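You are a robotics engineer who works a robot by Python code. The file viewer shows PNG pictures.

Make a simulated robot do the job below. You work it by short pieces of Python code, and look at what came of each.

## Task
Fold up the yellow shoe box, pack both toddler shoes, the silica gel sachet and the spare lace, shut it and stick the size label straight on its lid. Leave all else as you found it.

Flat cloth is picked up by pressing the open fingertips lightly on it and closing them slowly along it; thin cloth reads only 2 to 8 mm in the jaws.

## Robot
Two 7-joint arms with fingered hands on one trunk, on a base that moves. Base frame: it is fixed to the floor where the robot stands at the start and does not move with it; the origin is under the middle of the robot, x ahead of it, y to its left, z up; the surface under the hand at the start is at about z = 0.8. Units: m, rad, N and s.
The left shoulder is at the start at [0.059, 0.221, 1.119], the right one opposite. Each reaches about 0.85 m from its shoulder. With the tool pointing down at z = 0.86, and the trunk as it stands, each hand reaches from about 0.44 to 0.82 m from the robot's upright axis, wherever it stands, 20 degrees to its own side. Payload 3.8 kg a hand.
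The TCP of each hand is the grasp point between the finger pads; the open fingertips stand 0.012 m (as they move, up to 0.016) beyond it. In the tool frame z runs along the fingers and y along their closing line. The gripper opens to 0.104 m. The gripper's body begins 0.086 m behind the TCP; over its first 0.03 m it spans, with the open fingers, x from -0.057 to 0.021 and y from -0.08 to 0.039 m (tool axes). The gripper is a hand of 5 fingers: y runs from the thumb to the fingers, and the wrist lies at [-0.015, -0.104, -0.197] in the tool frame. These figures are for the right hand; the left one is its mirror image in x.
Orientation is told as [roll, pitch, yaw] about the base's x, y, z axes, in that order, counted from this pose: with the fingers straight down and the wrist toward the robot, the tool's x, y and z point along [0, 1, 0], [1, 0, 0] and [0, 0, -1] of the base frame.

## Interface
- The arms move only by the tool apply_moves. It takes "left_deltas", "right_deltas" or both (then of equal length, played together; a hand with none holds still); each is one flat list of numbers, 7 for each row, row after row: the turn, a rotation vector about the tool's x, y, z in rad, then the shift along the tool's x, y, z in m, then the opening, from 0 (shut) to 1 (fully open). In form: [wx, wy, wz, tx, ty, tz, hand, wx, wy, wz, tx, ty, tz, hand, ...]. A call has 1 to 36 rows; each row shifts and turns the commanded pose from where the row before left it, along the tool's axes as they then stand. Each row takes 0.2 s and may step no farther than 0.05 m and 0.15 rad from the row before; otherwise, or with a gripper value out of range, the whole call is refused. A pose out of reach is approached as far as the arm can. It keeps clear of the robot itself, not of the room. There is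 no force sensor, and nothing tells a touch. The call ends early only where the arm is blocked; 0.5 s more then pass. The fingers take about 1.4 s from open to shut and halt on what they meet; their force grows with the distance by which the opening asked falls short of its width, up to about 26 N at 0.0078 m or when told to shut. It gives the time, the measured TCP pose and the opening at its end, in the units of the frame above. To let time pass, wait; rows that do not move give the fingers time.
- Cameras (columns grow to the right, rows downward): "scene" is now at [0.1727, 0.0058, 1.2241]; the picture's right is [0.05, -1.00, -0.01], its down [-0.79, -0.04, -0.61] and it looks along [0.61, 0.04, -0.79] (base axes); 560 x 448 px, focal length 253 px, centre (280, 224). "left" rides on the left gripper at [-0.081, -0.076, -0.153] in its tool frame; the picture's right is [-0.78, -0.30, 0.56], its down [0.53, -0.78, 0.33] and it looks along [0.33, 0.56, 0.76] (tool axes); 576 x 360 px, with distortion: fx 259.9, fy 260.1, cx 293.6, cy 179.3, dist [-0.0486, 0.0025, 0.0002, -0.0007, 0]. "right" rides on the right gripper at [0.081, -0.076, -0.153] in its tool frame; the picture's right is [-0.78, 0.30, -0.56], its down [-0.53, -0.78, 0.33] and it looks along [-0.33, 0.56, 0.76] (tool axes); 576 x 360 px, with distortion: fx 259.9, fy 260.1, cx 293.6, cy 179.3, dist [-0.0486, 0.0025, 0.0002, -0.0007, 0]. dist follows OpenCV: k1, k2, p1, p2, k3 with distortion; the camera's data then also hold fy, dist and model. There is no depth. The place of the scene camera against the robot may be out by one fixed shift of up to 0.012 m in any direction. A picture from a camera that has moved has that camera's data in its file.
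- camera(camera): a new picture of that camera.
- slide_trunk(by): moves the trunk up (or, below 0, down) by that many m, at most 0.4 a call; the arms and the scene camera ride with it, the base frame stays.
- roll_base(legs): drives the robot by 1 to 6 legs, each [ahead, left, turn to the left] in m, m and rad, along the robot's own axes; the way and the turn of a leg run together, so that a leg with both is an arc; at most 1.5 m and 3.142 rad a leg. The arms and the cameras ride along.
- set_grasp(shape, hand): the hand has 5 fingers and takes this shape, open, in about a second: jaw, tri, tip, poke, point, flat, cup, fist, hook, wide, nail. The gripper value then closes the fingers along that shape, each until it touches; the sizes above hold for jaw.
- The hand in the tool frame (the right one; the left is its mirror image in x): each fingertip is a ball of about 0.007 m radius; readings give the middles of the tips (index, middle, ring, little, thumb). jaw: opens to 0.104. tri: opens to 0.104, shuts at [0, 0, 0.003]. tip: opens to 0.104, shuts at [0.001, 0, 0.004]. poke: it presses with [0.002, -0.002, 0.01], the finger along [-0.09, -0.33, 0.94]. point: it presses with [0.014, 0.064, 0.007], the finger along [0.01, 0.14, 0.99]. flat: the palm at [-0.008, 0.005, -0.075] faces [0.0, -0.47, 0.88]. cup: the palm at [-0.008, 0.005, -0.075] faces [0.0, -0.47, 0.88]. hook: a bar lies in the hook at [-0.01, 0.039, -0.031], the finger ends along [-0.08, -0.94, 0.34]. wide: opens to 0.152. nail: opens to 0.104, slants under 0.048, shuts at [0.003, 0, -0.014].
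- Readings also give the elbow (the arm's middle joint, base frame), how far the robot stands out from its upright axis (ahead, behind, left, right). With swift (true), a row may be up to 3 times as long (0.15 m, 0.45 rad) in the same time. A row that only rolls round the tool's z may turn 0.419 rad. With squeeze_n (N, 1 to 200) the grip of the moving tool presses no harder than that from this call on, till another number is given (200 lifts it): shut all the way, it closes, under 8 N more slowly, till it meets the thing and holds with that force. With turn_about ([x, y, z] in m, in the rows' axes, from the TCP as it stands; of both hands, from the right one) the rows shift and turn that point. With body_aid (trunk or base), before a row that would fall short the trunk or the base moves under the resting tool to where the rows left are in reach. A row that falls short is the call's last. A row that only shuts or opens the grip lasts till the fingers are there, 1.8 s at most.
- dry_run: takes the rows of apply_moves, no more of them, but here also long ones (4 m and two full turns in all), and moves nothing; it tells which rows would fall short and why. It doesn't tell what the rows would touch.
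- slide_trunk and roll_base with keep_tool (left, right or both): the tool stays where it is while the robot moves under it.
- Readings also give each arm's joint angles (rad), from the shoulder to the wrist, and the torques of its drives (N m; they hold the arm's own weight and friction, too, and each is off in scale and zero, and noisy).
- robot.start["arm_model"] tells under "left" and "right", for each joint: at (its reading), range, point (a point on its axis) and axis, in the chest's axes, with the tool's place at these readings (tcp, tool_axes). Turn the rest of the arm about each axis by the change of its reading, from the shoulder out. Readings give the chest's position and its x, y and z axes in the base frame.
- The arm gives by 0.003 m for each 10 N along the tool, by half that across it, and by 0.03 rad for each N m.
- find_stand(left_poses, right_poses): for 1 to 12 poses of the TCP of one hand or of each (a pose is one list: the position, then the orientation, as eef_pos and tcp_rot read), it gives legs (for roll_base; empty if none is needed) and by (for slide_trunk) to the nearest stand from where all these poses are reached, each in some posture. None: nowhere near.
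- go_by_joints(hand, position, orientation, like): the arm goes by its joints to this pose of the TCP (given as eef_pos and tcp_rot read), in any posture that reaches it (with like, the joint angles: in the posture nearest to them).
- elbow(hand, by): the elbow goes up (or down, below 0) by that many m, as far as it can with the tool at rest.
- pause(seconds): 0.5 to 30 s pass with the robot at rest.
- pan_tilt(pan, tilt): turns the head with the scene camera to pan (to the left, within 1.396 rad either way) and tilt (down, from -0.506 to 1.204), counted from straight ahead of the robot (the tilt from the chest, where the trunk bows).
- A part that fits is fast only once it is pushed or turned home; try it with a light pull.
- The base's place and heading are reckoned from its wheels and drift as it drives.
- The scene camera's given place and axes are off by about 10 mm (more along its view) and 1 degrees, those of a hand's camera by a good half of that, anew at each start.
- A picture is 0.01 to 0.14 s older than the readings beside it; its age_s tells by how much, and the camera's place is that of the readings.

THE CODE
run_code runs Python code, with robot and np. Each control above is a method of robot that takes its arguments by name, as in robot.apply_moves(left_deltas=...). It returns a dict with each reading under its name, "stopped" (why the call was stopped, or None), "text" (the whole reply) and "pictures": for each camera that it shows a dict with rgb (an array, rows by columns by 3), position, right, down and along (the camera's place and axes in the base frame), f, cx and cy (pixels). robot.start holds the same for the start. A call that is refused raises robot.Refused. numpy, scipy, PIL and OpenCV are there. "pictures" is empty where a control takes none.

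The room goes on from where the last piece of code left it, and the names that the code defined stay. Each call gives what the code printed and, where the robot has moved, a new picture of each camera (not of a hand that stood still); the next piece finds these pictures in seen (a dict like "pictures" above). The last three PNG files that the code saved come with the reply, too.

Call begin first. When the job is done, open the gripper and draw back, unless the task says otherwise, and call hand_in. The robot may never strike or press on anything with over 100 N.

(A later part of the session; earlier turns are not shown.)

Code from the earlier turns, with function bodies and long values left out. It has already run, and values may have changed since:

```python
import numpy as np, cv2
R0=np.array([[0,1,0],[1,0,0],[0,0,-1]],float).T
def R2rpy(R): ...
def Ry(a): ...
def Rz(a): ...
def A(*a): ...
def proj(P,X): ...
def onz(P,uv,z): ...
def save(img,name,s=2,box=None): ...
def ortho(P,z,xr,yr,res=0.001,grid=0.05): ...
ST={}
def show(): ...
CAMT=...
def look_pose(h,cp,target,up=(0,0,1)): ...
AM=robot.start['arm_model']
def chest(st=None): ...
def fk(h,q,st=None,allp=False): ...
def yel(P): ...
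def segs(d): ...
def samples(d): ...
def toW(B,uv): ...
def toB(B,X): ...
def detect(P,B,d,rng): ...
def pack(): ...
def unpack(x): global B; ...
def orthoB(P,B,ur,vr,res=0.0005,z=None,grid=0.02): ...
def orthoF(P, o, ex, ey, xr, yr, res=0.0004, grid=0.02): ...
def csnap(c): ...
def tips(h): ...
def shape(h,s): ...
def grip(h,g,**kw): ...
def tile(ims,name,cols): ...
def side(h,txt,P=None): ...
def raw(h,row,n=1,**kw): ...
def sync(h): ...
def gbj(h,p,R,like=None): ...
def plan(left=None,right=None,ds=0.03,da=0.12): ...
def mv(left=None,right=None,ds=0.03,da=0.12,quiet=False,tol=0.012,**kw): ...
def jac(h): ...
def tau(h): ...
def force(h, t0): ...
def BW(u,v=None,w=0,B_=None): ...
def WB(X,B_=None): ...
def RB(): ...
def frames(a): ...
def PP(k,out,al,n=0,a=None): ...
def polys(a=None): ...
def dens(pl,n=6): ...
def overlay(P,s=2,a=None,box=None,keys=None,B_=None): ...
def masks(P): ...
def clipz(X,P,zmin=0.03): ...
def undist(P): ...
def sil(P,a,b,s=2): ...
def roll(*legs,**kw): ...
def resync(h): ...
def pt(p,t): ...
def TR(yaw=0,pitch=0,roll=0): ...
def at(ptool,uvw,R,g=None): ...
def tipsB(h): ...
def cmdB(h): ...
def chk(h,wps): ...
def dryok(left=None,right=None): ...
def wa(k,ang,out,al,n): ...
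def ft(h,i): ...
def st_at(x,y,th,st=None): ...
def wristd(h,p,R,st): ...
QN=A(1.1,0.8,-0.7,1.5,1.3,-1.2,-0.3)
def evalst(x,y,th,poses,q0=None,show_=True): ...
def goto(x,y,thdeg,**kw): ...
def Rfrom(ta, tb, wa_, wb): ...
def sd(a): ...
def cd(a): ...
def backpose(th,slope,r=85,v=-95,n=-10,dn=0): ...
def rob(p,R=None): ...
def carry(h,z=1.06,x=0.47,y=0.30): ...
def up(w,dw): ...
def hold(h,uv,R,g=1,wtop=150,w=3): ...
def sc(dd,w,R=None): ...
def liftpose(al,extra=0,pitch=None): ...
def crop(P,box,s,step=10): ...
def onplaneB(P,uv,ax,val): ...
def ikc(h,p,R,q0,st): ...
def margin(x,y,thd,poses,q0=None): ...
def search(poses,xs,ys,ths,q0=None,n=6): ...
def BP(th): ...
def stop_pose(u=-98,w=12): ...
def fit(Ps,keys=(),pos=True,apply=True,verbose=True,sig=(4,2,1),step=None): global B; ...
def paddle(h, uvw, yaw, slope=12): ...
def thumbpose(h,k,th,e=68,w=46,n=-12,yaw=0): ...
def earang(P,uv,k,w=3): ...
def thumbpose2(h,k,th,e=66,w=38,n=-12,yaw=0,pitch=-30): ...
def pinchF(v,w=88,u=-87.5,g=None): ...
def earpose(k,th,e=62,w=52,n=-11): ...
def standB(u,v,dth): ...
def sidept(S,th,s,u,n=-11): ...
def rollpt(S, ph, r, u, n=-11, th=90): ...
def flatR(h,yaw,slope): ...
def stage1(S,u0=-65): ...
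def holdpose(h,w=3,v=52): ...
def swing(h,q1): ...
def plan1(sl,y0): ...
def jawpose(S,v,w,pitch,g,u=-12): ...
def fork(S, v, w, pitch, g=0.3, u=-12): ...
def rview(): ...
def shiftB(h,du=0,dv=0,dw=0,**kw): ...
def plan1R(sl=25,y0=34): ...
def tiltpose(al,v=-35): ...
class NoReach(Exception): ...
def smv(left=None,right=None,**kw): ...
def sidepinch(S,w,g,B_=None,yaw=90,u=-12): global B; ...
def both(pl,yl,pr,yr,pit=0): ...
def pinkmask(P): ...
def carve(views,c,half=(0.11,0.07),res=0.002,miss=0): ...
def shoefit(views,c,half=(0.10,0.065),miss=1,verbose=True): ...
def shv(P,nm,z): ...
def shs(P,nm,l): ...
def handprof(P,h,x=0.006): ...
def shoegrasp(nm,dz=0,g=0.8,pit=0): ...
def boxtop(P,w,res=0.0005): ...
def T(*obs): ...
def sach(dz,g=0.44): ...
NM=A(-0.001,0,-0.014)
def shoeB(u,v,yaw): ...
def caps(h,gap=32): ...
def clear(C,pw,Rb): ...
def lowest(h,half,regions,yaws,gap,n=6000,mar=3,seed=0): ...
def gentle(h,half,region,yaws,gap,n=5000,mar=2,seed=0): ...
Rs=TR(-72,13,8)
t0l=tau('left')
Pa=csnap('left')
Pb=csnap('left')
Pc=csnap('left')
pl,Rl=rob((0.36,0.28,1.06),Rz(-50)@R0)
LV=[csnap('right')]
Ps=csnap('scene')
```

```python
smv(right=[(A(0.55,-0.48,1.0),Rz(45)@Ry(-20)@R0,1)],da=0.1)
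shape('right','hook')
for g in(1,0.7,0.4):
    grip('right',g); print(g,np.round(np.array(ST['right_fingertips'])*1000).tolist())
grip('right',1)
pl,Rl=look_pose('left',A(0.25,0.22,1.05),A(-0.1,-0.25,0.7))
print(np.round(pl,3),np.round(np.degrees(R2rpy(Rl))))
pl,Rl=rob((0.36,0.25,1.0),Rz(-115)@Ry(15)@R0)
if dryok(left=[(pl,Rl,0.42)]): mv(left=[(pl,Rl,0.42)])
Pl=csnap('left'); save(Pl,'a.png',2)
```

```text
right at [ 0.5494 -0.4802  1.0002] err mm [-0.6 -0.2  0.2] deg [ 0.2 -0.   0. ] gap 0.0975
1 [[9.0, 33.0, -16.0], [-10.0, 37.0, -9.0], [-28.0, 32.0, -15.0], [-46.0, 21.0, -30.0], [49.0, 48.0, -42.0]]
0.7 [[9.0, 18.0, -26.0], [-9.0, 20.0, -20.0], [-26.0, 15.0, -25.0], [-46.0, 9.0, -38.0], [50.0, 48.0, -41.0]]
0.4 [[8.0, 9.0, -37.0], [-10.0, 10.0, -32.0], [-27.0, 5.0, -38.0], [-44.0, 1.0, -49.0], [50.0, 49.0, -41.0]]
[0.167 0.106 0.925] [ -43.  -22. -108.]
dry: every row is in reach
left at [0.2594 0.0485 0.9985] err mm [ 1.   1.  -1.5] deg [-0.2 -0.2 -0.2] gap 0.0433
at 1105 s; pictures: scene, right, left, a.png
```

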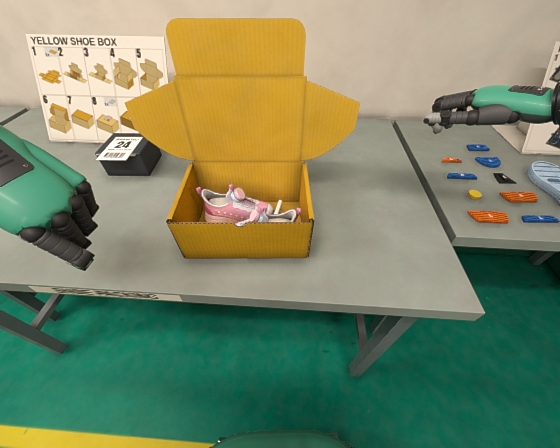

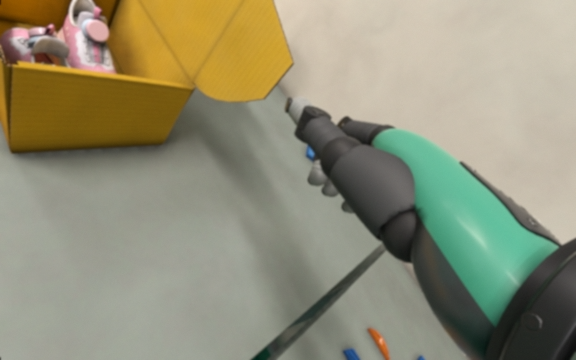

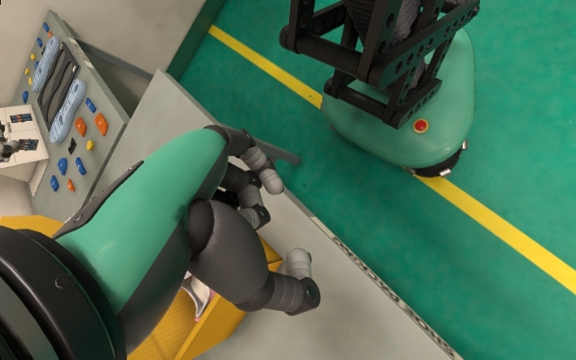

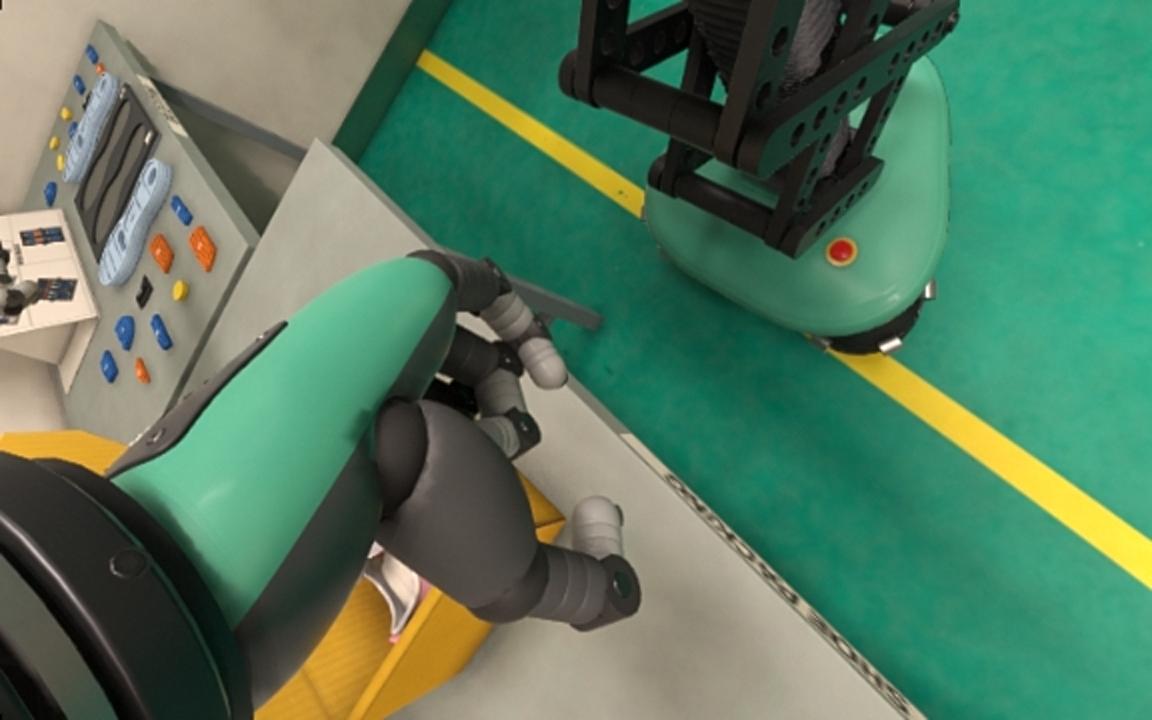

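```python
pl,Rl=rob((0.34,0.28,1.06),Rz(-55)@R0); smv(left=[(pl,Rl,0.42)],quiet=True)
HM=A(-0.010,0.037,-0.009)
def hookp(x,y,z,yaw,pit=-32):
    R=Rz(yaw)@Ry(pit)@R0; return (A(x,y,z)-R@HM,R,1)
hp=[hookp(0.90,-0.38,0.87,40),hookp(1.04,-0.218,0.85,38),hookp(1.04,-0.218,0.811,38),hookp(0.85,-0.41,0.811,48)]
def st_at(x,y,th,st=None):
    st=st or ST; bx,by,bh=st['robot x, y, heading']; cp,cR=chest(st)
    Rr=Rz(np.degrees(th-bh)); p=A(x,y,DZ)+Rr@(cp-A(bx,by,0))
    return {'chest position':p,'chest axes':(Rr@cR).T}
for DZ in(0,-0.08,-0.15):
    print('dz',DZ)
    for x,y,th in((0.09,-0.42,50),(0.09,-0.42,62),(0.10,-0.38,55),(0.11,-0.44,55)):
        st=st_at(x,y,np.radians(th)); q=QN.copy(); out=[]
        for w in hp:
            q,e,mm=ikc('right',w[0],w[1],q,st); el=fk('right',q,st,True)[2][3]; out.append('d%.3f e%.3f m%.2f el%s'%(wristd('right',w[0],w[1],st),e,mm,np.round(el,2)))
        print(x,y,th,*out[1:],sep=' | ')
DZ=0
```

```text
dz 0
0.09 | -0.42 | 50 | d0.620 e0.000 m0.08 el[ 0.56 -0.45  1.  ] | d0.632 e0.009 m-0.06 el[ 0.56 -0.44  1.01] | d0.468 e0.000 m0.80 el[ 0.41 -0.71  0.93]
0.09 | -0.42 | 62 | d0.596 e0.000 m0.34 el[ 0.56 -0.46  0.95] | d0.609 e0.000 m0.23 el[ 0.56 -0.44  0.96] | d0.464 e0.000 m0.59 el[ 0.39 -0.68  0.93]
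0.1 | -0.38 | 55 | d0.591 e0.000 m0.38 el[ 0.55 -0.45  0.95] | d0.604 e0.000 m0.27 el[ 0.55 -0.44  0.95] | d0.465 e0.000 m0.64 el[ 0.39 -0.67  0.93]
0.11 | -0.44 | 55 | d0.595 e0.000 m0.35 el[ 0.57 -0.48  0.95] | d0.608 e0.000 m0.23 el[ 0.57 -0.47  0.95] | d0.445 e0.000 m0.66 el[ 0.41 -0.72  0.93]
dz -0.08
0.09 | -0.42 | 50 | d0.601 e0.000 m0.30 el[ 0.57 -0.5   0.93] | d0.609 e0.000 m0.23 el[ 0.57 -0.49  0.93] | d0.436 e0.000 m0.38 el[ 0.45 -0.76  0.99]
0.09 | -0.42 | 62 | d0.576 e0.000 m0.31 el[ 0.6  -0.49  1.08] | d0.584 e0.000 m0.15 el[ 0.61 -0.45  1.07] | d0.431 e0.000 m0.35 el[ 0.56 -0.55  1.19]
0.1 | -0.38 | 55 | d0.571 e0.000 m0.28 el[ 0.61 -0.48  1.09] | d0.580 e0.000 m0.13 el[ 0.61 -0.45  1.07] | d0.432 e0.000 m0.36 el[ 0.55 -0.56  1.18]
0.11 | -0.44 | 55 | d0.575 e0.000 m0.48 el[ 0.6  -0.54  0.93] | d0.583 e0.000 m0.43 el[ 0.6  -0.54  0.93] | d0.410 e0.000 m0.54 el[ 0.52 -0.72  1.12]
dz -0.15
0.09 | -0.42 | 50 | d0.592 e0.000 m0.19 el[ 0.59 -0.49  1.03] | d0.596 e0.000 m0.08 el[ 0.59 -0.49  1.01] | d0.418 e0.000 m0.36 el[ 0.49 -0.68  1.12]
0.09 | -0.42 | 62 | d0.567 e0.000 m0.38 el[ 0.6  -0.54  0.99] | d0.571 e0.000 m0.30 el[ 0.6  -0.52  0.99] | d0.413 e0.000 m0.01 el[ 0.42 -0.74  0.91]
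0.1 | -0.38 | 55 | d0.563 e0.000 m0.47 el[ 0.6  -0.5   1.05] | d0.566 e0.000 m0.39 el[ 0.6  -0.49  1.03] | d0.415 e0.000 m0.03 el[ 0.41 -0.73  0.91]
0.11 | -0.44 | 55 | d0.567 e0.000 m0.32 el[ 0.61 -0.54  1.03] | d0.570 e0.000 m0.15 el[ 0.62 -0.54  1.  ] | d0.391 e0.001 m0.06 el[ 0.45 -0.78  0.91]
at 1108 s; pictures: scene, left
```

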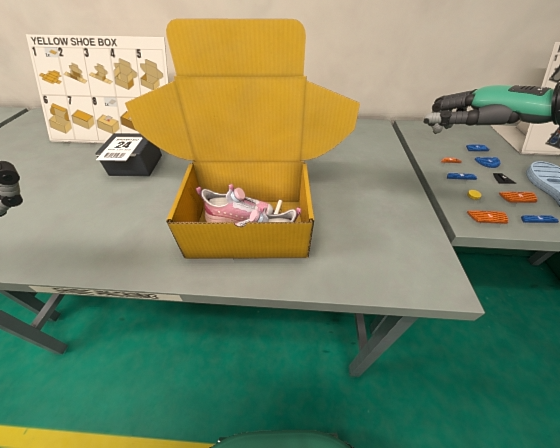

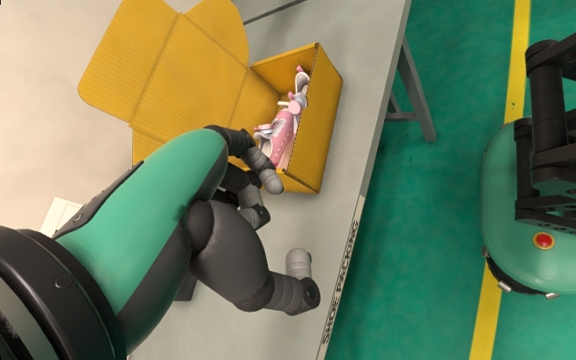

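```python
pr,Rr=rob((0.29,-0.61,1.02),Rz(-20)@Ry(-25)@R0)
pm,Rm=rob((0.52,-0.48,1.03),Rz(5)@Ry(-22)@R0)
chk('right',[(pm,Rm,1),(pr,Rr,1)])
smv(right=[(pm,Rm,1),(pr,Rr,1)]); show()
goto(-0.06,-0.42,30); pt(-0.4,0.9); P1=csnap('scene'); save(P1,'a.png',1.5)
```

```text
right ik worst 0.0028 q end [ 2.31  2.54 -1.57  2.14  1.45 -1.02 -0.11]
right at [ 0.3096 -0.8157  1.0213] err mm [ 2.2 -1.8  1.3] deg [ 0.  -0.2 -0.1] gap 0.0399
left [0.2339 0.0748 1.0603] [ -0.2  -0.1 -47. ] gap 0.0433 nail q [ 1.15  2.   -0.58  2.3   2.37 -1.16 -0.55] elb [-0.14  0.23  1.2 ]
right [ 0.3096 -0.8157  1.0213] [  0.1 -25.2 -12.2] gap 0.0399 hook q [ 1.82  2.56 -1.46  2.14  1.7  -0.65 -0.12] elb [-0.17 -0.67  1.1 ]
t 1111.3 stopped None base [-0.0638, -0.2496, 0.138] trunk [-0.199, 0.258]
base [-0.0493, -0.4224, 0.531] None
at 1115 s; pictures: scene, right, left, a.png
```

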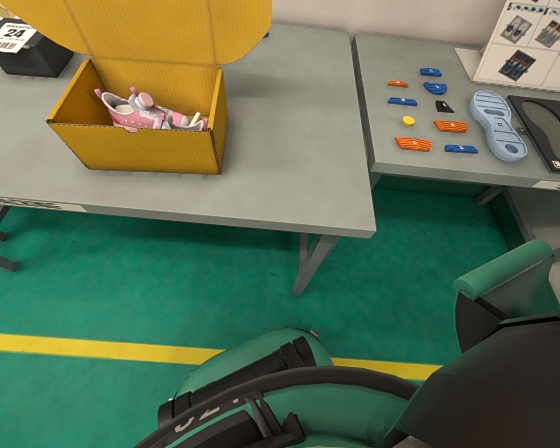

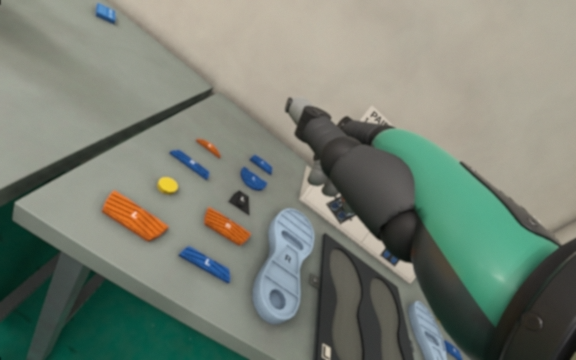

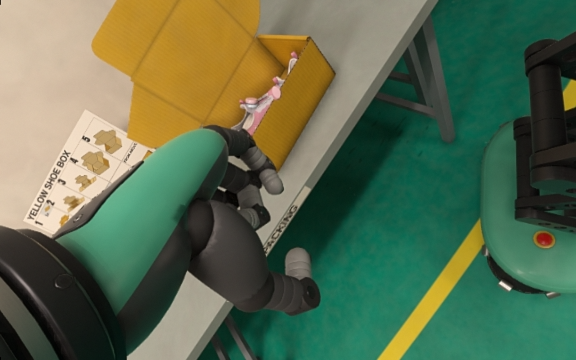

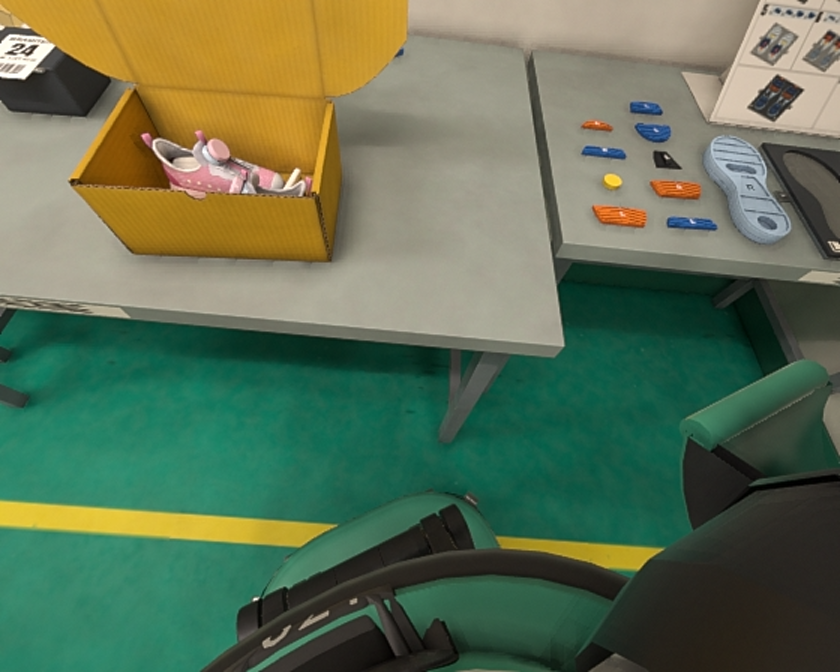

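```python
bx,by,bh=ST['robot x, y, heading']
for nm,uv,z in(('foot',(296,295),0),('wheel',(317,333),0.1),('shell',(300,329),0.28),('shell2',(330,360),0.28),('knee',(310,340),0.62),('corner',(376,231),0.801),('edge',(100,207),0.801)):
    X=onz(P1,uv,z); r=Rz(-np.degrees(bh))@(X-A(bx,by,0)); print(nm,np.round(X,3),np.round(r,3),'at goal',np.round(A(0.10,-0.42,0)+Rz(60)@r,3))
goto(0.095,-0.42,60); resync('left'); resync('right'); pt(-0.95,0.55)
Ps=csnap('scene'); fit([Ps],keys=['lid'],sig=(8,4,2,1)); save(overlay(Ps,2),'a.png',1); show()
```

```text
foot [ 0.4   -0.515  0.   ] [ 0.341 -0.307  0.   ] at goal [ 0.537 -0.279  0.   ]
wheel [ 0.232 -0.603  0.1  ] [ 0.151 -0.298  0.1  ] at goal [ 0.434 -0.439  0.1  ]
shell [ 0.215 -0.506  0.28 ] [ 0.186 -0.207  0.28 ] at goal [ 0.372 -0.363  0.28 ]
shell2 [ 0.132 -0.613  0.28 ] [ 0.06  -0.257  0.28 ] at goal [ 0.352 -0.497  0.28 ]
knee [ 0.152 -0.482  0.62 ] [ 0.144 -0.154  0.62 ] at goal [ 0.305 -0.373  0.62 ]
corner [ 0.342 -0.567  0.801] [ 0.264 -0.323  0.801] at goal [ 0.512 -0.353  0.801]
edge [ 0.312 -0.05   0.801] [0.5   0.138 0.801] at goal [0.23  0.082 0.801]
base [0.0923, -0.4199, 1.049] None
left gbj at [0.0147 0.0088 1.0599] q [ 1.16  2.   -0.59  2.3   2.36 -1.16 -0.55] None
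right gbj at [ 0.7656 -0.4753  1.0199] q [ 1.86  2.56 -1.47  2.15  1.68 -0.68 -0.11] None
fit 8012 -> 4993 B [ 0.4864 -0.1045] 7.65 {'F': 89.0, 'Bk': 88.2, 'eFL': 86.0, 'eFR': 87.0, 'eBL': 88.0, 'eBR': 87.0, 'oL': 90.0, 'oR': 90.0, 'r1L': 90.0, 'r1R': 90.0, 'r2L': 90.0, 'r2R': 90.0, 'lid': -1.4}
left [0.0147 0.0088 1.0598] [-0.1  0.   5.4] gap 0.0433 nail q [ 1.16  2.   -0.59  2.3   2.36 -1.16 -0.54] elb [-0.34 -0.19  1.19]
right [ 0.7656 -0.4754  1.0197] [ -0.1 -25.1  40.2] gap 0.0399 hook q [ 1.86  2.56 -1.47  2.15  1.68 -0.68 -0.11] elb [ 0.36 -0.77  1.09]
t 1119.6 stopped None base [0.0921, -0.4199, 1.049] trunk [-0.196, 0.26]
at 1120 s; pictures: scene, right, left, a.png
```

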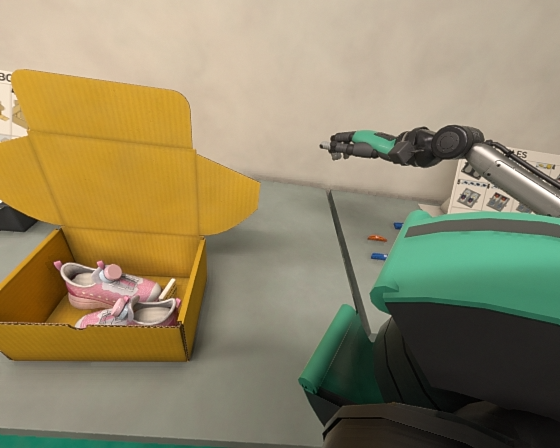

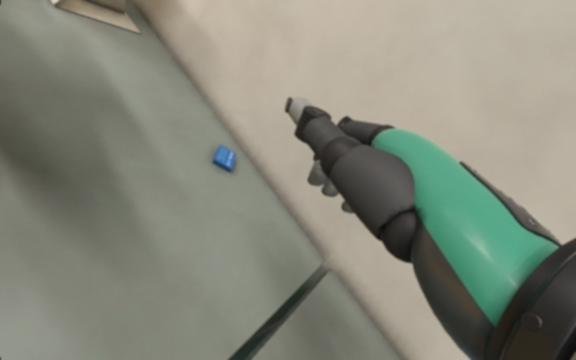

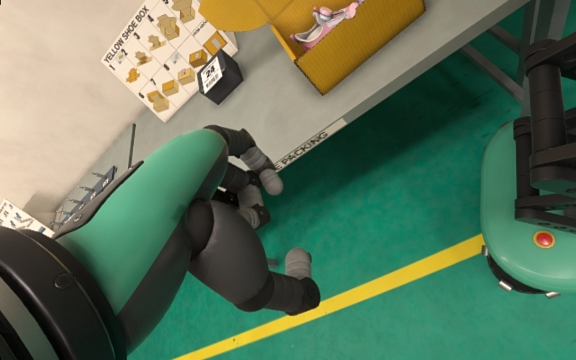

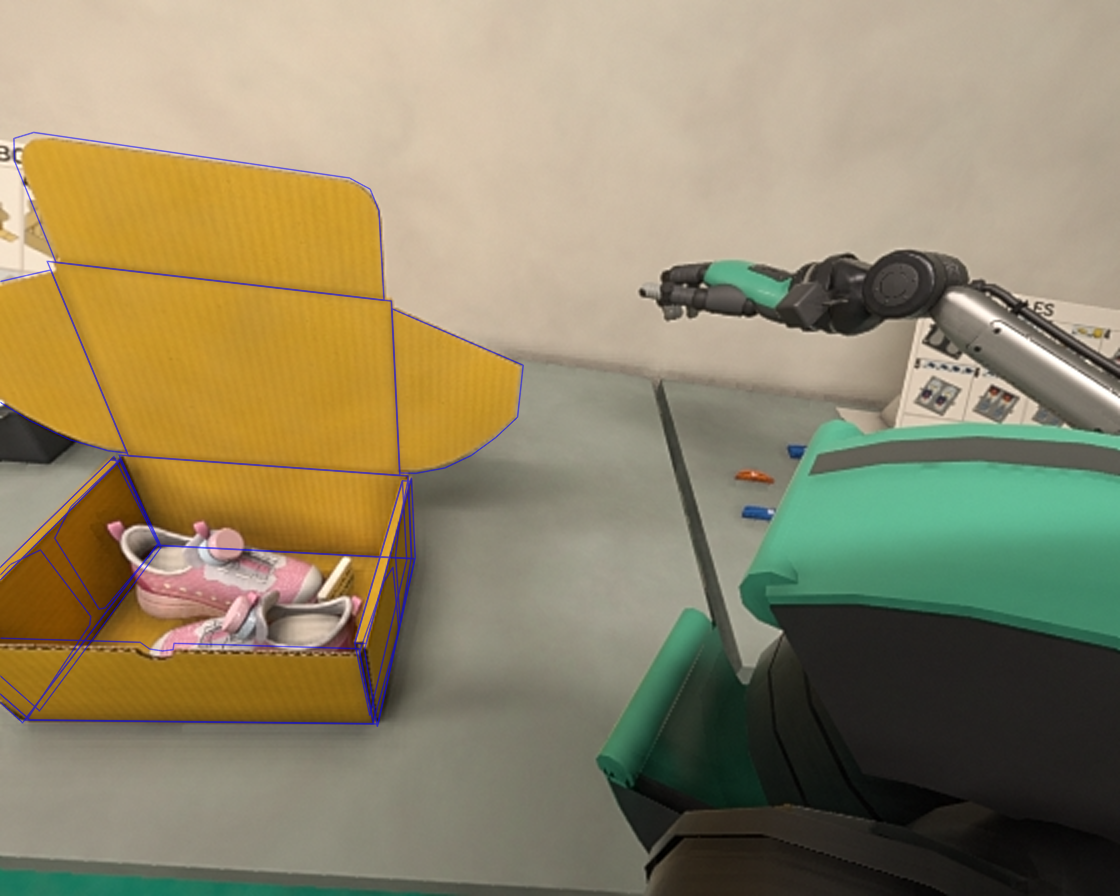

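```python
LV=[csnap('right')]
for a in((0.90,-0.40,0.93,40,-25),(0.99,-0.33,0.92,35,-25),(1.0,-0.29,0.86,38,-32)):
    smv(right=[hookp(*a)],ds=0.02); LV.append(csnap('right')); print(np.round(ST['right_elbow'],2),np.round(ST['right_joint angles'],2))
tile([P['rgb'] for P in LV],'a.png',2)
tile([ortho(P,0.812,(0.93,1.13),(-0.32,-0.12),res=0.0004,grid=0.02) for P in LV],'b.png',2)
```

```text
right at [ 0.8702 -0.4096  0.9063] err mm [-0.6  1.8  0.1] deg [0.1 0.1 0.2] gap 0.0399
[ 0.48 -0.72  1.09] [ 1.87  2.14 -1.83  1.77  1.49 -0.34 -0.01]
right at [ 0.9598 -0.3368  0.8986] err mm [-0.1  2.1  2.4] deg [ 0.3 -0.  -0.2] gap 0.0399
[ 0.56 -0.64  1.1 ] [ 1.9   1.72 -1.94  1.38  1.27 -0.29  0.36]
right at [ 0.9739 -0.2989  0.8315] err mm [ 1.  -0.4 -1.3] deg [ 0.1  0.2 -0.1] gap 0.0399
[ 0.59 -0.59  1.09] [ 0.99  1.52 -1.31  1.2  -1.23 -0.11  2.97]
at 1128 s; pictures: scene, right, a.png, b.png
```

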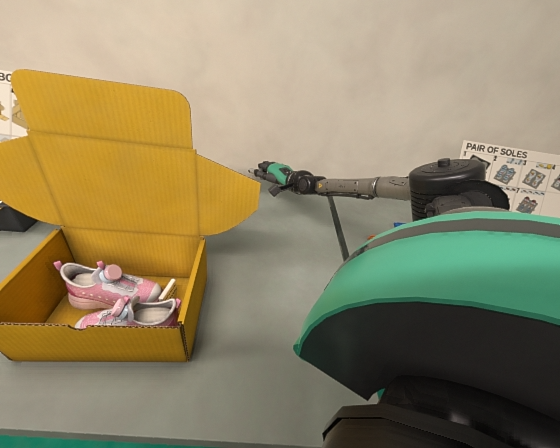

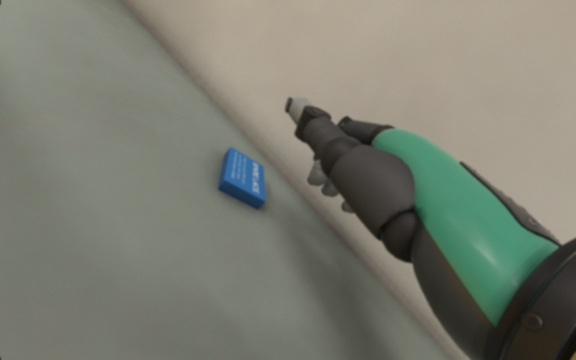

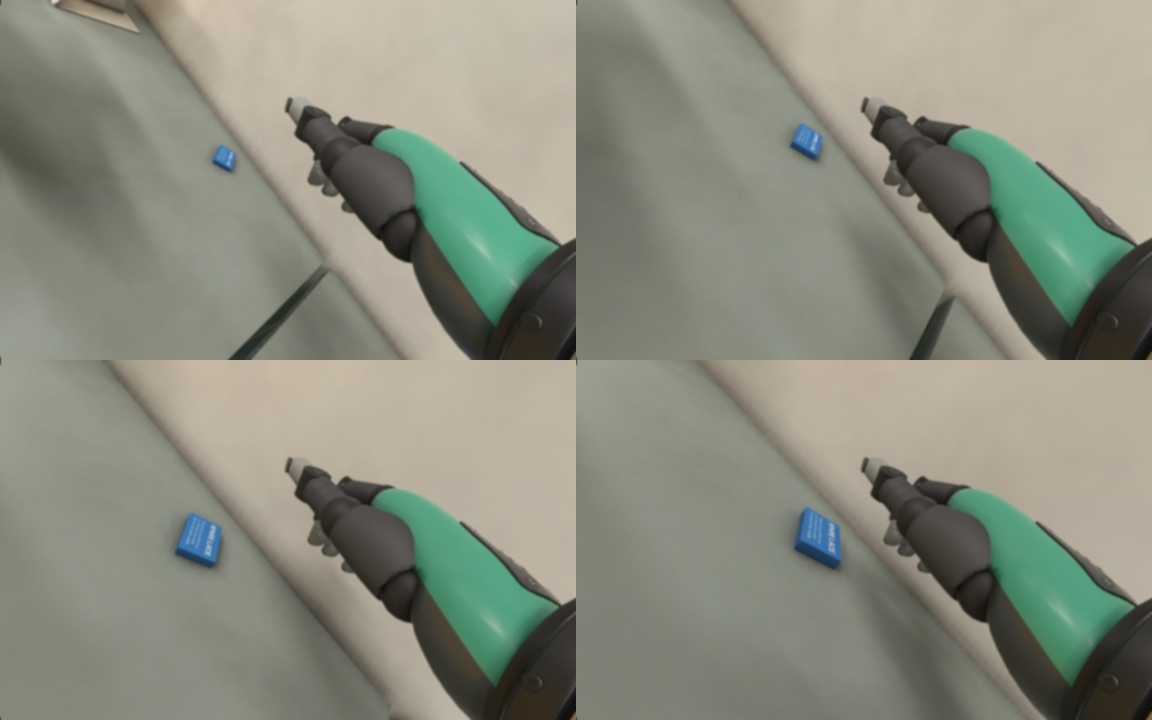

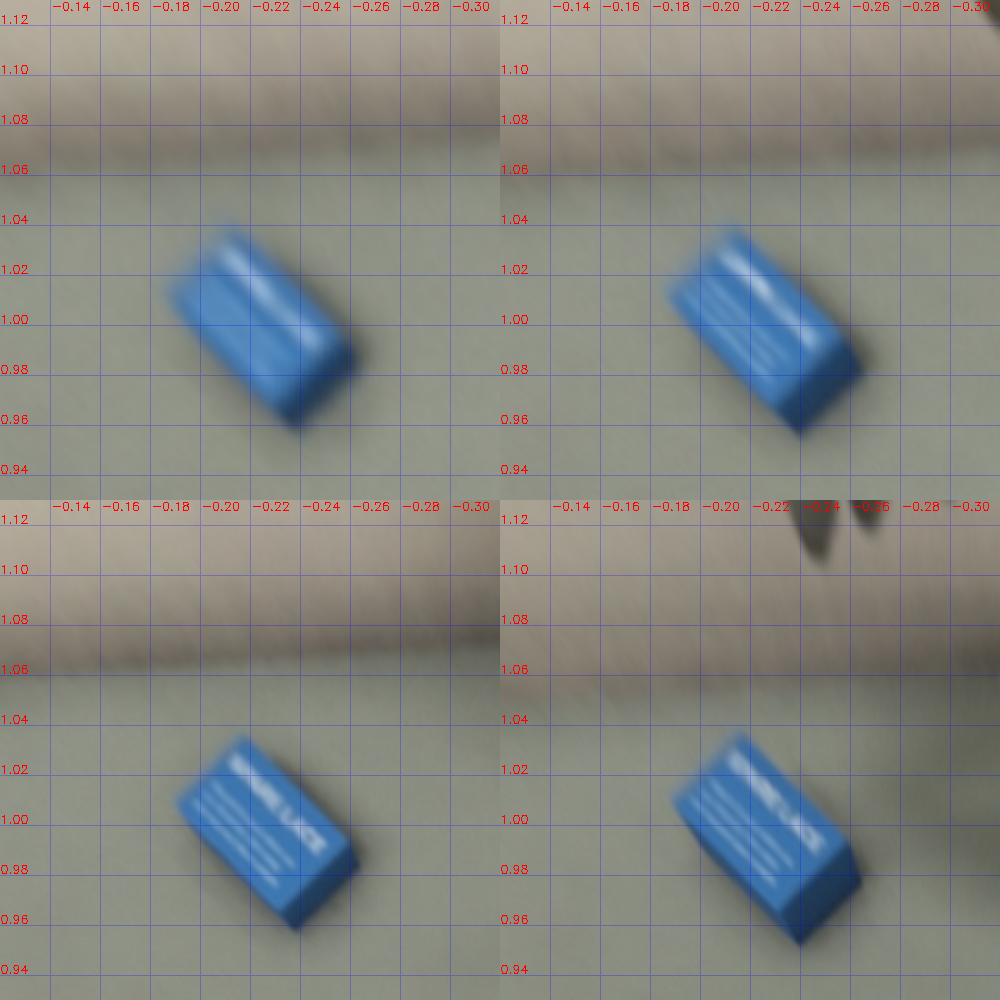

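```python
print(np.round(AM['right']['range'],2))
LC=A(1.001,-0.225); d45=A(cd(45),sd(45))
e=LC+d45*0.046
path=[hookp(e[0],e[1],0.845,42,-33),hookp(e[0],e[1],0.8095,42,-33)]
e2=e-d45*0.25
pull=[hookp(*(e-d45*0.05),0.8095,45,-33),hookp(e2[0],e2[1],0.8095,45,-33)]
dryok(right=path+pull); chk('right',path+pull)
# hand points nearest the wall
p,R,_=path[1]
for nm,t in(('ring pip',(-0.028,0.072,-0.045)),('mid pip',(-0.01,0.074,-0.04)),('little pip',(-0.055,0.058,-0.055)),('thumb',(0.05,0.055,-0.04))): print(nm,np.round(p+R@A(*t),3))
print(onz(LV[2],(200,120),0.801),onz(LV[2],(300,240),0.801))
```

```text
[[-1.15  2.97]
 [-0.4   2.57]
 [-2.57  2.57]
 [ 0.03  2.51]
 [-2.86  2.86]
 [-2.01  2.01]
 [-3.    3.  ]]
dry: every row is in reach
right ik worst 0.0001 q end [-0.81  0.87  0.72  1.71 -0.99  0.08  2.11]
ring pip [ 1.053 -0.199  0.859]
mid pip [ 1.044 -0.183  0.856]
little pip [ 1.058 -0.231  0.86 ]
thumb [ 0.992 -0.149  0.845]
[ 1.07401134 -0.12311129  0.801     ] [ 1.08867426 -0.34387126  0.801     ]
at 1128 s; pictures: scene
```

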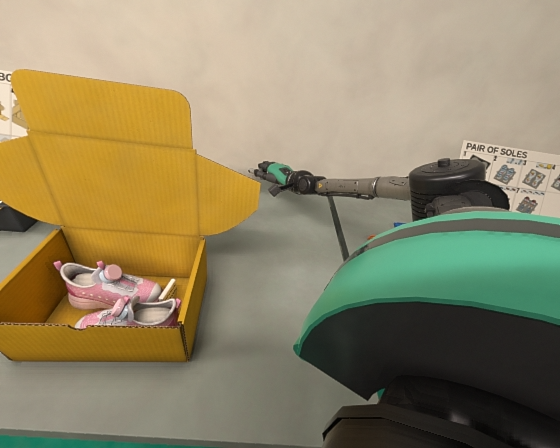

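```python
e=LC+d45*0.051
def pts_(pit,yaw=42):
    return [hookp(0.99,-0.29,0.88,yaw,pit),hookp(e[0],e[1],0.845,yaw,pit),hookp(e[0],e[1],0.8095,yaw,pit)]+[hookp(*(e-d45*s),0.8095,45,pit) for s in(0.05,0.12,0.25)]
for pit in(-33,-25):
  for q0 in([1.3,0.8,-0.9,1.2,1.3,-0.5,0.0],[0.3,0.8,0,1.2,0.5,-0.5,0.5],[1.8,1.4,-1.9,1.2,1.3,-0.3,0.3]):
    q=np.array(q0); print('pit',pit)
    for w in pts_(pit):
        q,er,mm=ikc('right',w[0],w[1],q,ST); print('  ',np.round(q,2),round(er,3),round(mm,2),np.round(fk('right',q,ST,True)[2][3],2))
```

```text
pit -33
   [ 0.94  1.58 -1.26  1.25  1.33  0.13  0.4 ] 0.0 0.67 [ 0.58 -0.6   1.1 ]
   [ 0.9   0.96 -0.48  0.63  1.91 -0.27 -0.92] 0.0 0.23 [ 0.58 -0.48  1.  ]
   [ 0.97  0.82 -0.29  0.39  2.02 -0.35 -1.32] 0.0 0.07 [ 0.58 -0.44  0.99]
   [ 0.52  1.04 -0.28  0.88  2.13 -0.23 -1.08] 0.0 0.4 [ 0.57 -0.53  0.98]
   [-0.1   1.16  0.1   1.26  2.21 -0.08 -0.99] 0.0 0.65 [ 0.55 -0.62  1.  ]
   [-0.76  0.86  0.71  1.7   1.92 -0.1  -0.83] 0.0 0.39 [ 0.45 -0.71  0.99]
pit -33
   [ 0.13  0.91  0.47  1.25  1.26 -0.51 -0.48] 0.0 0.67 [ 0.53 -0.58  0.95]
   [ 0.85  0.74  0.21  0.63  1.24 -0.48 -0.92] 0.0 0.23 [ 0.57 -0.45  0.97]
   [ 0.97  0.69  0.31  0.39  1.38 -0.46 -1.29] 0.0 0.06 [ 0.57 -0.42  0.98]
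   [ 0.53  0.75  0.31  0.88  1.39 -0.49 -0.94] 0.0 0.4 [ 0.54 -0.5   0.93]
   [ 0.04  0.85  0.38  1.26  1.45 -0.36 -0.65] 0.0 0.67 [ 0.51 -0.59  0.93]
   [-0.51  0.64  0.75  1.7   1.51 -0.36 -0.67] 0.0 0.65 [ 0.42 -0.68  0.93]
pit -33
   [ 1.7   1.58 -2.    1.25  1.3   0.12  0.41] 0.0 0.56 [ 0.58 -0.61  1.1 ]
   [ 1.56  1.05 -2.17  0.63  1.17  0.26  0.91] 0.0 0.23 [ 0.6  -0.46  1.07]
   [ 1.39  0.92 -2.17  0.39  1.16  0.35  1.05] 0.0 0.06 [ 0.59 -0.43  1.03]
   [ 1.44  1.23 -2.    0.88  1.33  0.31  0.57] 0.0 0.4 [ 0.6  -0.51  1.07]
   [ 1.45  1.5  -1.98  1.26  1.66  0.33  0.12] 0.0 0.58 [ 0.59 -0.59  1.09]
   [ 1.4   1.88 -2.02  1.7   1.71  0.45 -0.09] 0.0 0.54 [ 0.53 -0.68  1.12]
pit -25
   [ 1.02  1.58 -1.24  1.24  2.1  -0.13 -0.4 ] 0.0 0.65 [ 0.58 -0.6   1.11]
   [ 1.21  1.06 -1.15  0.59  2.09 -0.3  -0.68] 0.0 0.2 [ 0.6  -0.47  1.04]
   [ 1.16  0.91 -0.96  0.36  2.22 -0.35 -1.  ] 0.0 0.04 [ 0.59 -0.44  1.02]
   [ 0.92  1.23 -1.03  0.88  2.33 -0.19 -0.85] 0.0 0.41 [ 0.59 -0.53  1.04]
   [ 0.02  1.45 -0.3   1.28  2.46 -0.03 -0.88] 0.0 0.4 [ 0.58 -0.6   1.07]
   [ 0.1   1.97 -1.03  1.73  1.92  0.6   0.11] 0.0 0.6 [ 0.57 -0.6   1.2 ]
pit -25
   [ 0.17  0.99  0.42  1.24  1.17 -0.65 -0.32] 0.0 0.65 [ 0.55 -0.58  0.97]
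   [ 0.95  0.78  0.11  0.59  1.03 -0.59 -0.69] 0.0 0.2 [ 0.58 -0.44  0.99]
   [ 1.05  0.73  0.16  0.36  1.14 -0.52 -0.96] 0.0 0.04 [ 0.58 -0.42  1.  ]
   [ 0.6   0.76  0.31  0.88  1.1  -0.63 -0.7 ] 0.0 0.41 [ 0.55 -0.49  0.94]
   [ 0.11  0.85  0.41  1.28  1.18 -0.57 -0.43] 0.0 0.68 [ 0.52 -0.58  0.93]
   [-0.47  0.67  0.79  1.73  1.24 -0.55 -0.4 ] 0.0 0.68 [ 0.43 -0.68  0.93]
pit -25
   [ 1.78  1.58 -1.99  1.24  2.06 -0.13 -0.38] 0.0 0.58 [ 0.58 -0.6   1.1 ]
   [ 1.35  1.07 -1.49  0.59  2.45 -0.25 -0.83] 0.0 0.2 [ 0.6  -0.47  1.05]
   [ 1.21  0.93 -1.19  0.36  2.46 -0.32 -1.07] 0.0 0.04 [ 0.59 -0.44  1.02]
   [ 0.98  1.24 -1.14  0.88  2.46 -0.18 -0.94] 0.0 0.4 [ 0.59 -0.53  1.04]
   [ 0.02  1.45 -0.3   1.28  2.46 -0.03 -0.89] 0.0 0.4 [ 0.58 -0.6   1.07]
   [ 0.1   1.96 -1.04  1.73  1.92  0.6   0.1 ] 0.0 0.6 [ 0.57 -0.6   1.2 ]
at 1128 s; pictures: none, as the robot has not moved
```

```python
tg=hookp(0.92,-0.38,0.95,42,-30)
q1,er,mm=ikc('right',tg[0],tg[1],A(0.0,0.9,0.5,1.5,1.26,-0.55,-0.4),ST); print(np.round(q1,2),er,mm)
q0=np.array(ST['right_joint angles'])
for t in np.linspace(0,1,9):
    p,R,P_=fk('right',q0+(q1-q0)*t,ST,True); print(np.round(p+R@HM,3),'cam',np.round(p+R@CAMT['right'][0],2),'wrist',np.round(P_[5],2),'elbow',np.round(P_[3],2))
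```

```text
[-0.26  0.77  1.    1.69  1.19 -0.84 -0.34] 3.741036943715911e-06 0.8184028657254989
[ 1.001 -0.29   0.861] cam [ 0.81 -0.32  0.92] wrist [ 0.83 -0.43  0.95] elbow [ 0.59 -0.59  1.09]
[ 0.981 -0.21   0.901] cam [ 0.79 -0.26  0.94] wrist [ 0.81 -0.37  0.95] elbow [ 0.59 -0.58  1.07]
[ 0.968 -0.169  0.932] cam [ 0.77 -0.22  0.95] wrist [ 0.79 -0.32  0.96] elbow [ 0.59 -0.57  1.05]
[ 0.964 -0.161  0.946] cam [ 0.77 -0.19  0.97] wrist [ 0.78 -0.3   0.97] elbow [ 0.58 -0.56  1.02]
[ 0.964 -0.177  0.944] cam [ 0.77 -0.2   0.98] wrist [ 0.77 -0.3   0.99] elbow [ 0.57 -0.57  1.  ]
[ 0.962 -0.211  0.932] cam [ 0.77 -0.22  0.99] wrist [ 0.77 -0.33  1.  ] elbow [ 0.55 -0.58  0.98]
[ 0.954 -0.256  0.922] cam [ 0.77 -0.27  1.  ] wrist [ 0.77 -0.38  1.01] elbow [ 0.53 -0.6   0.96]
[ 0.941 -0.313  0.926] cam [ 0.76 -0.34  1.01] wrist [ 0.77 -0.45  1.02] elbow [ 0.51 -0.62  0.94]
[ 0.92 -0.38  0.95] cam [ 0.73 -0.43  1.02] wrist [ 0.76 -0.53  1.04] elbow [ 0.47 -0.65  0.93]
at 1128 s; pictures: none, as the robot has not moved
```

```python
gbj('right',tg[0],tg[1],like=q1); show()
wp=[hookp(0.99,-0.29,0.88,42,-33),hookp(e[0],e[1],0.85,42,-33)]
smv(right=wp,ds=0.015); show()
P=csnap('right'); print(np.round(tips('right'),4))
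im=P['rgb'].copy()
for X in tips('right')[:4]:
    uv=proj(P,A(X[0],X[1],0.808))[0]; cv2.circle(im,(int(uv[0]),int(uv[1])),2,(255,0,0),-1)
save(im,'a.png',3,box=(200,60,450,280))
```

```text
right gbj at [ 0.8921 -0.3922  0.9231] q [-0.31  0.8   1.01  1.7   1.22 -0.81 -0.32] None
left [0.0158 0.0092 1.0605] [-0.1  0.   5.4] gap 0.0433 nail q [ 1.17  1.99 -0.59  2.3   2.36 -1.17 -0.54] elb [-0.34 -0.19  1.19]
right [ 0.8921 -0.3922  0.9231] [ -0.1 -29.9  41.8] gap 0.0399 hook q [-0.31  0.8   1.01  1.7   1.22 -0.81 -0.32] elb [ 0.47 -0.65  0.94]
t 1132.4 stopped None base [0.0921, -0.4199, 1.049] trunk [-0.196, 0.26]
right at [ 1.0099 -0.1988  0.8238] err mm [-1.1  0.2  1.5] deg [0.1 0.1 0.1] gap 0.0399
left [0.0158 0.0095 1.0603] [-0.1  0.   5.4] gap 0.0433 nail q [ 1.17  1.99 -0.6   2.3   2.36 -1.17 -0.54] elb [-0.34 -0.19  1.19]
right [ 1.0099 -0.1988  0.8238] [  0.2 -32.9  42.1] gap 0.0399 hook q [ 0.82  0.8   0.08  0.67  1.33 -0.44 -0.84] elb [ 0.57 -0.46  0.97]
t 1136.4 stopped None base [0.0921, -0.4199, 1.049] trunk [-0.196, 0.26]
[[ 1.0179 -0.1806  0.8563]
 [ 1.0364 -0.1888  0.8525]
 [ 1.0416 -0.2085  0.8538]
 [ 1.0416 -0.2327  0.8593]
 [ 0.9909 -0.1501  0.885 ]]
at 1136 s; pictures: scene, right, a.png
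```

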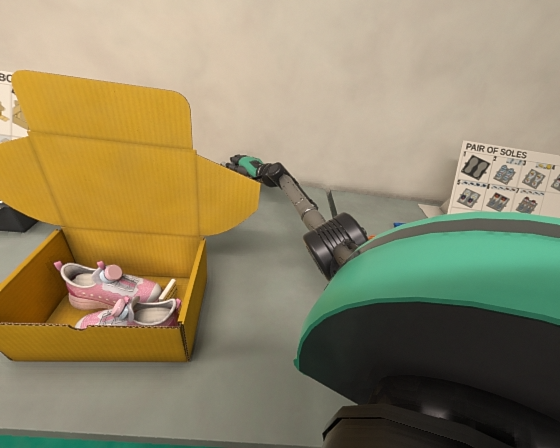

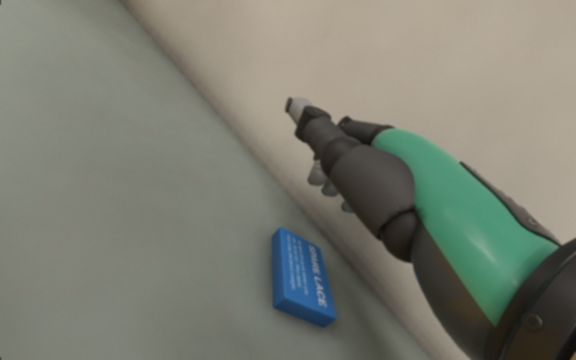

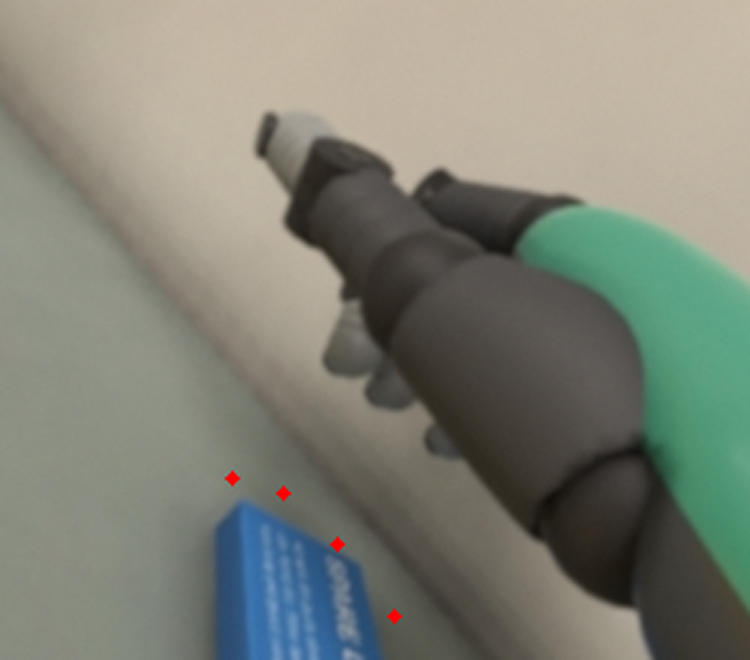

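```python
e=LC+d45*0.053
smv(right=[hookp(e[0],e[1],0.825,43,-33)],ds=0.008,quiet=True); t0r=tau('right')
smv(right=[hookp(e[0],e[1],0.810,43,-33)],ds=0.005); print(np.round(force('right',t0r),1),np.round(tips('right')[:3],4),np.round(ST['right_elbow'],2))
Pa=csnap('right')
smv(right=[hookp(*(e-d45*0.06),0.810,45,-33)],ds=0.006); print(np.round(tips('right')[:3],4),np.round(ST['right_elbow'],2))
Pb=csnap('right')
tile([crop(P,(220,80,420,280),3,20) for P in(Pa,Pb)],'a.png',2)
```

```text
right at [ 1.0104 -0.1972  0.7824] err mm [-2.1  0.8  0.1] deg [ 0.  -0.1  0.1] gap 0.0399
[ 1.8  3.6 -1.4] [[ 1.018  -0.1789  0.8149]
 [ 1.0366 -0.1868  0.8112]
 [ 1.0421 -0.2064  0.8125]] [ 0.58 -0.42  1.  ]
right at [ 0.9698 -0.2412  0.7836] err mm [-0.7  0.2  1.3] deg [-0.2  0.1  0. ] gap 0.0399
[[ 0.9768 -0.2225  0.816 ]
 [ 0.9957 -0.2298  0.8123]
 [ 1.0019 -0.2492  0.8137]] [ 0.54 -0.52  0.94]
at 1141 s; pictures: scene, right, a.png
```

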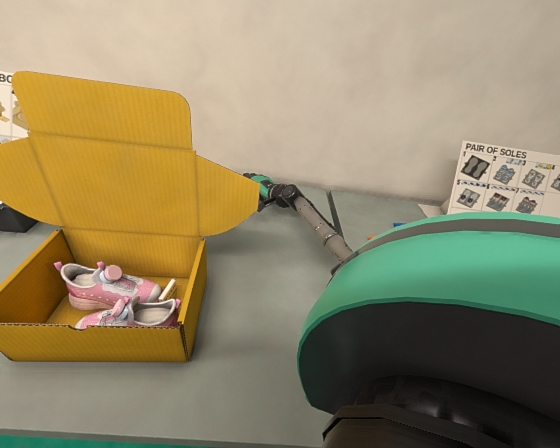

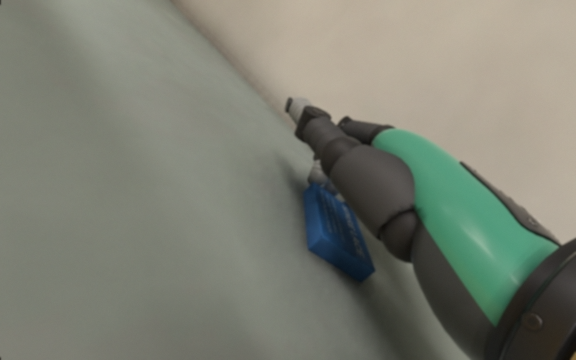

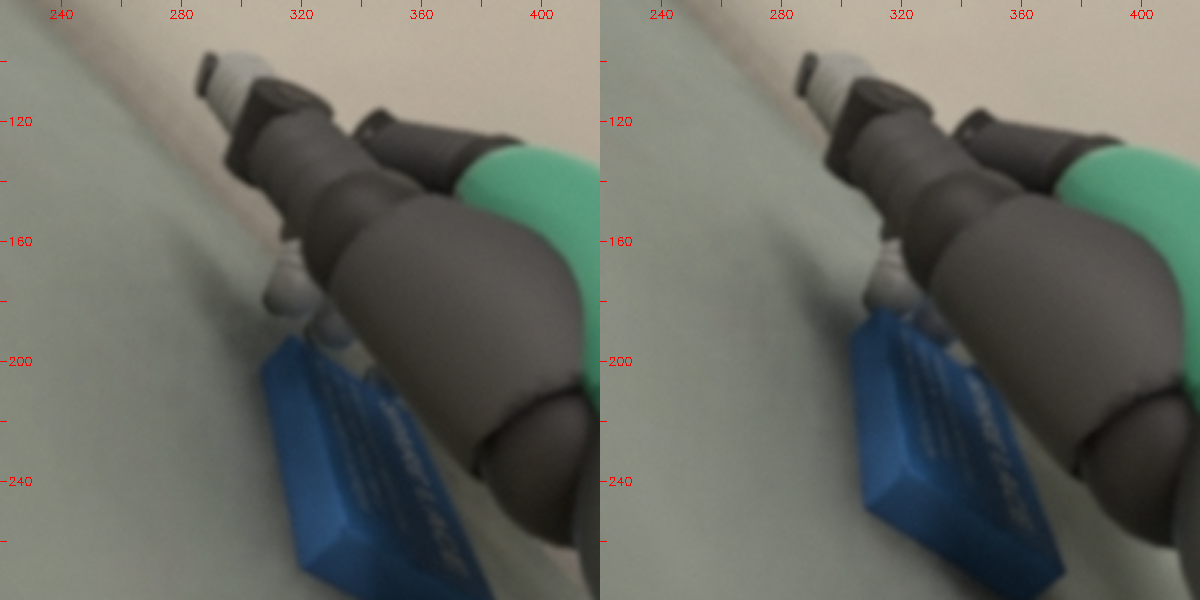

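```python
ims=[]
for s in(0.15,0.26):
    smv(right=[hookp(*(e-d45*s),0.809,45,-33)],ds=0.008); print(np.round(tips('right')[1],4),np.round(ST['right_elbow'],2),np.round(ST['right_joint angles'],2))
    ims.append(crop(csnap('right'),(240,120,440,320),3,20))
tile(ims,'a.png',2)
```

```text
right at [ 0.9068 -0.3048  0.7827] err mm [-0.1  0.2  1.4] deg [-0.2  0.1  0. ] gap 0.0399
[ 0.9327 -0.2934  0.8114] [ 0.49 -0.61  0.92] [-0.09  0.8   0.5   1.38  1.4  -0.38 -0.62]
right at [ 0.8276 -0.3838  0.7818] err mm [-1.5 -1.   0.5] deg [-0.1  0.   0.1] gap 0.0399
[ 0.8535 -0.3724  0.8105] [ 0.41 -0.68  0.92] [-0.48  0.58  0.79  1.73  1.47 -0.42 -0.69]
at 1147 s; pictures: scene, right, a.png
```

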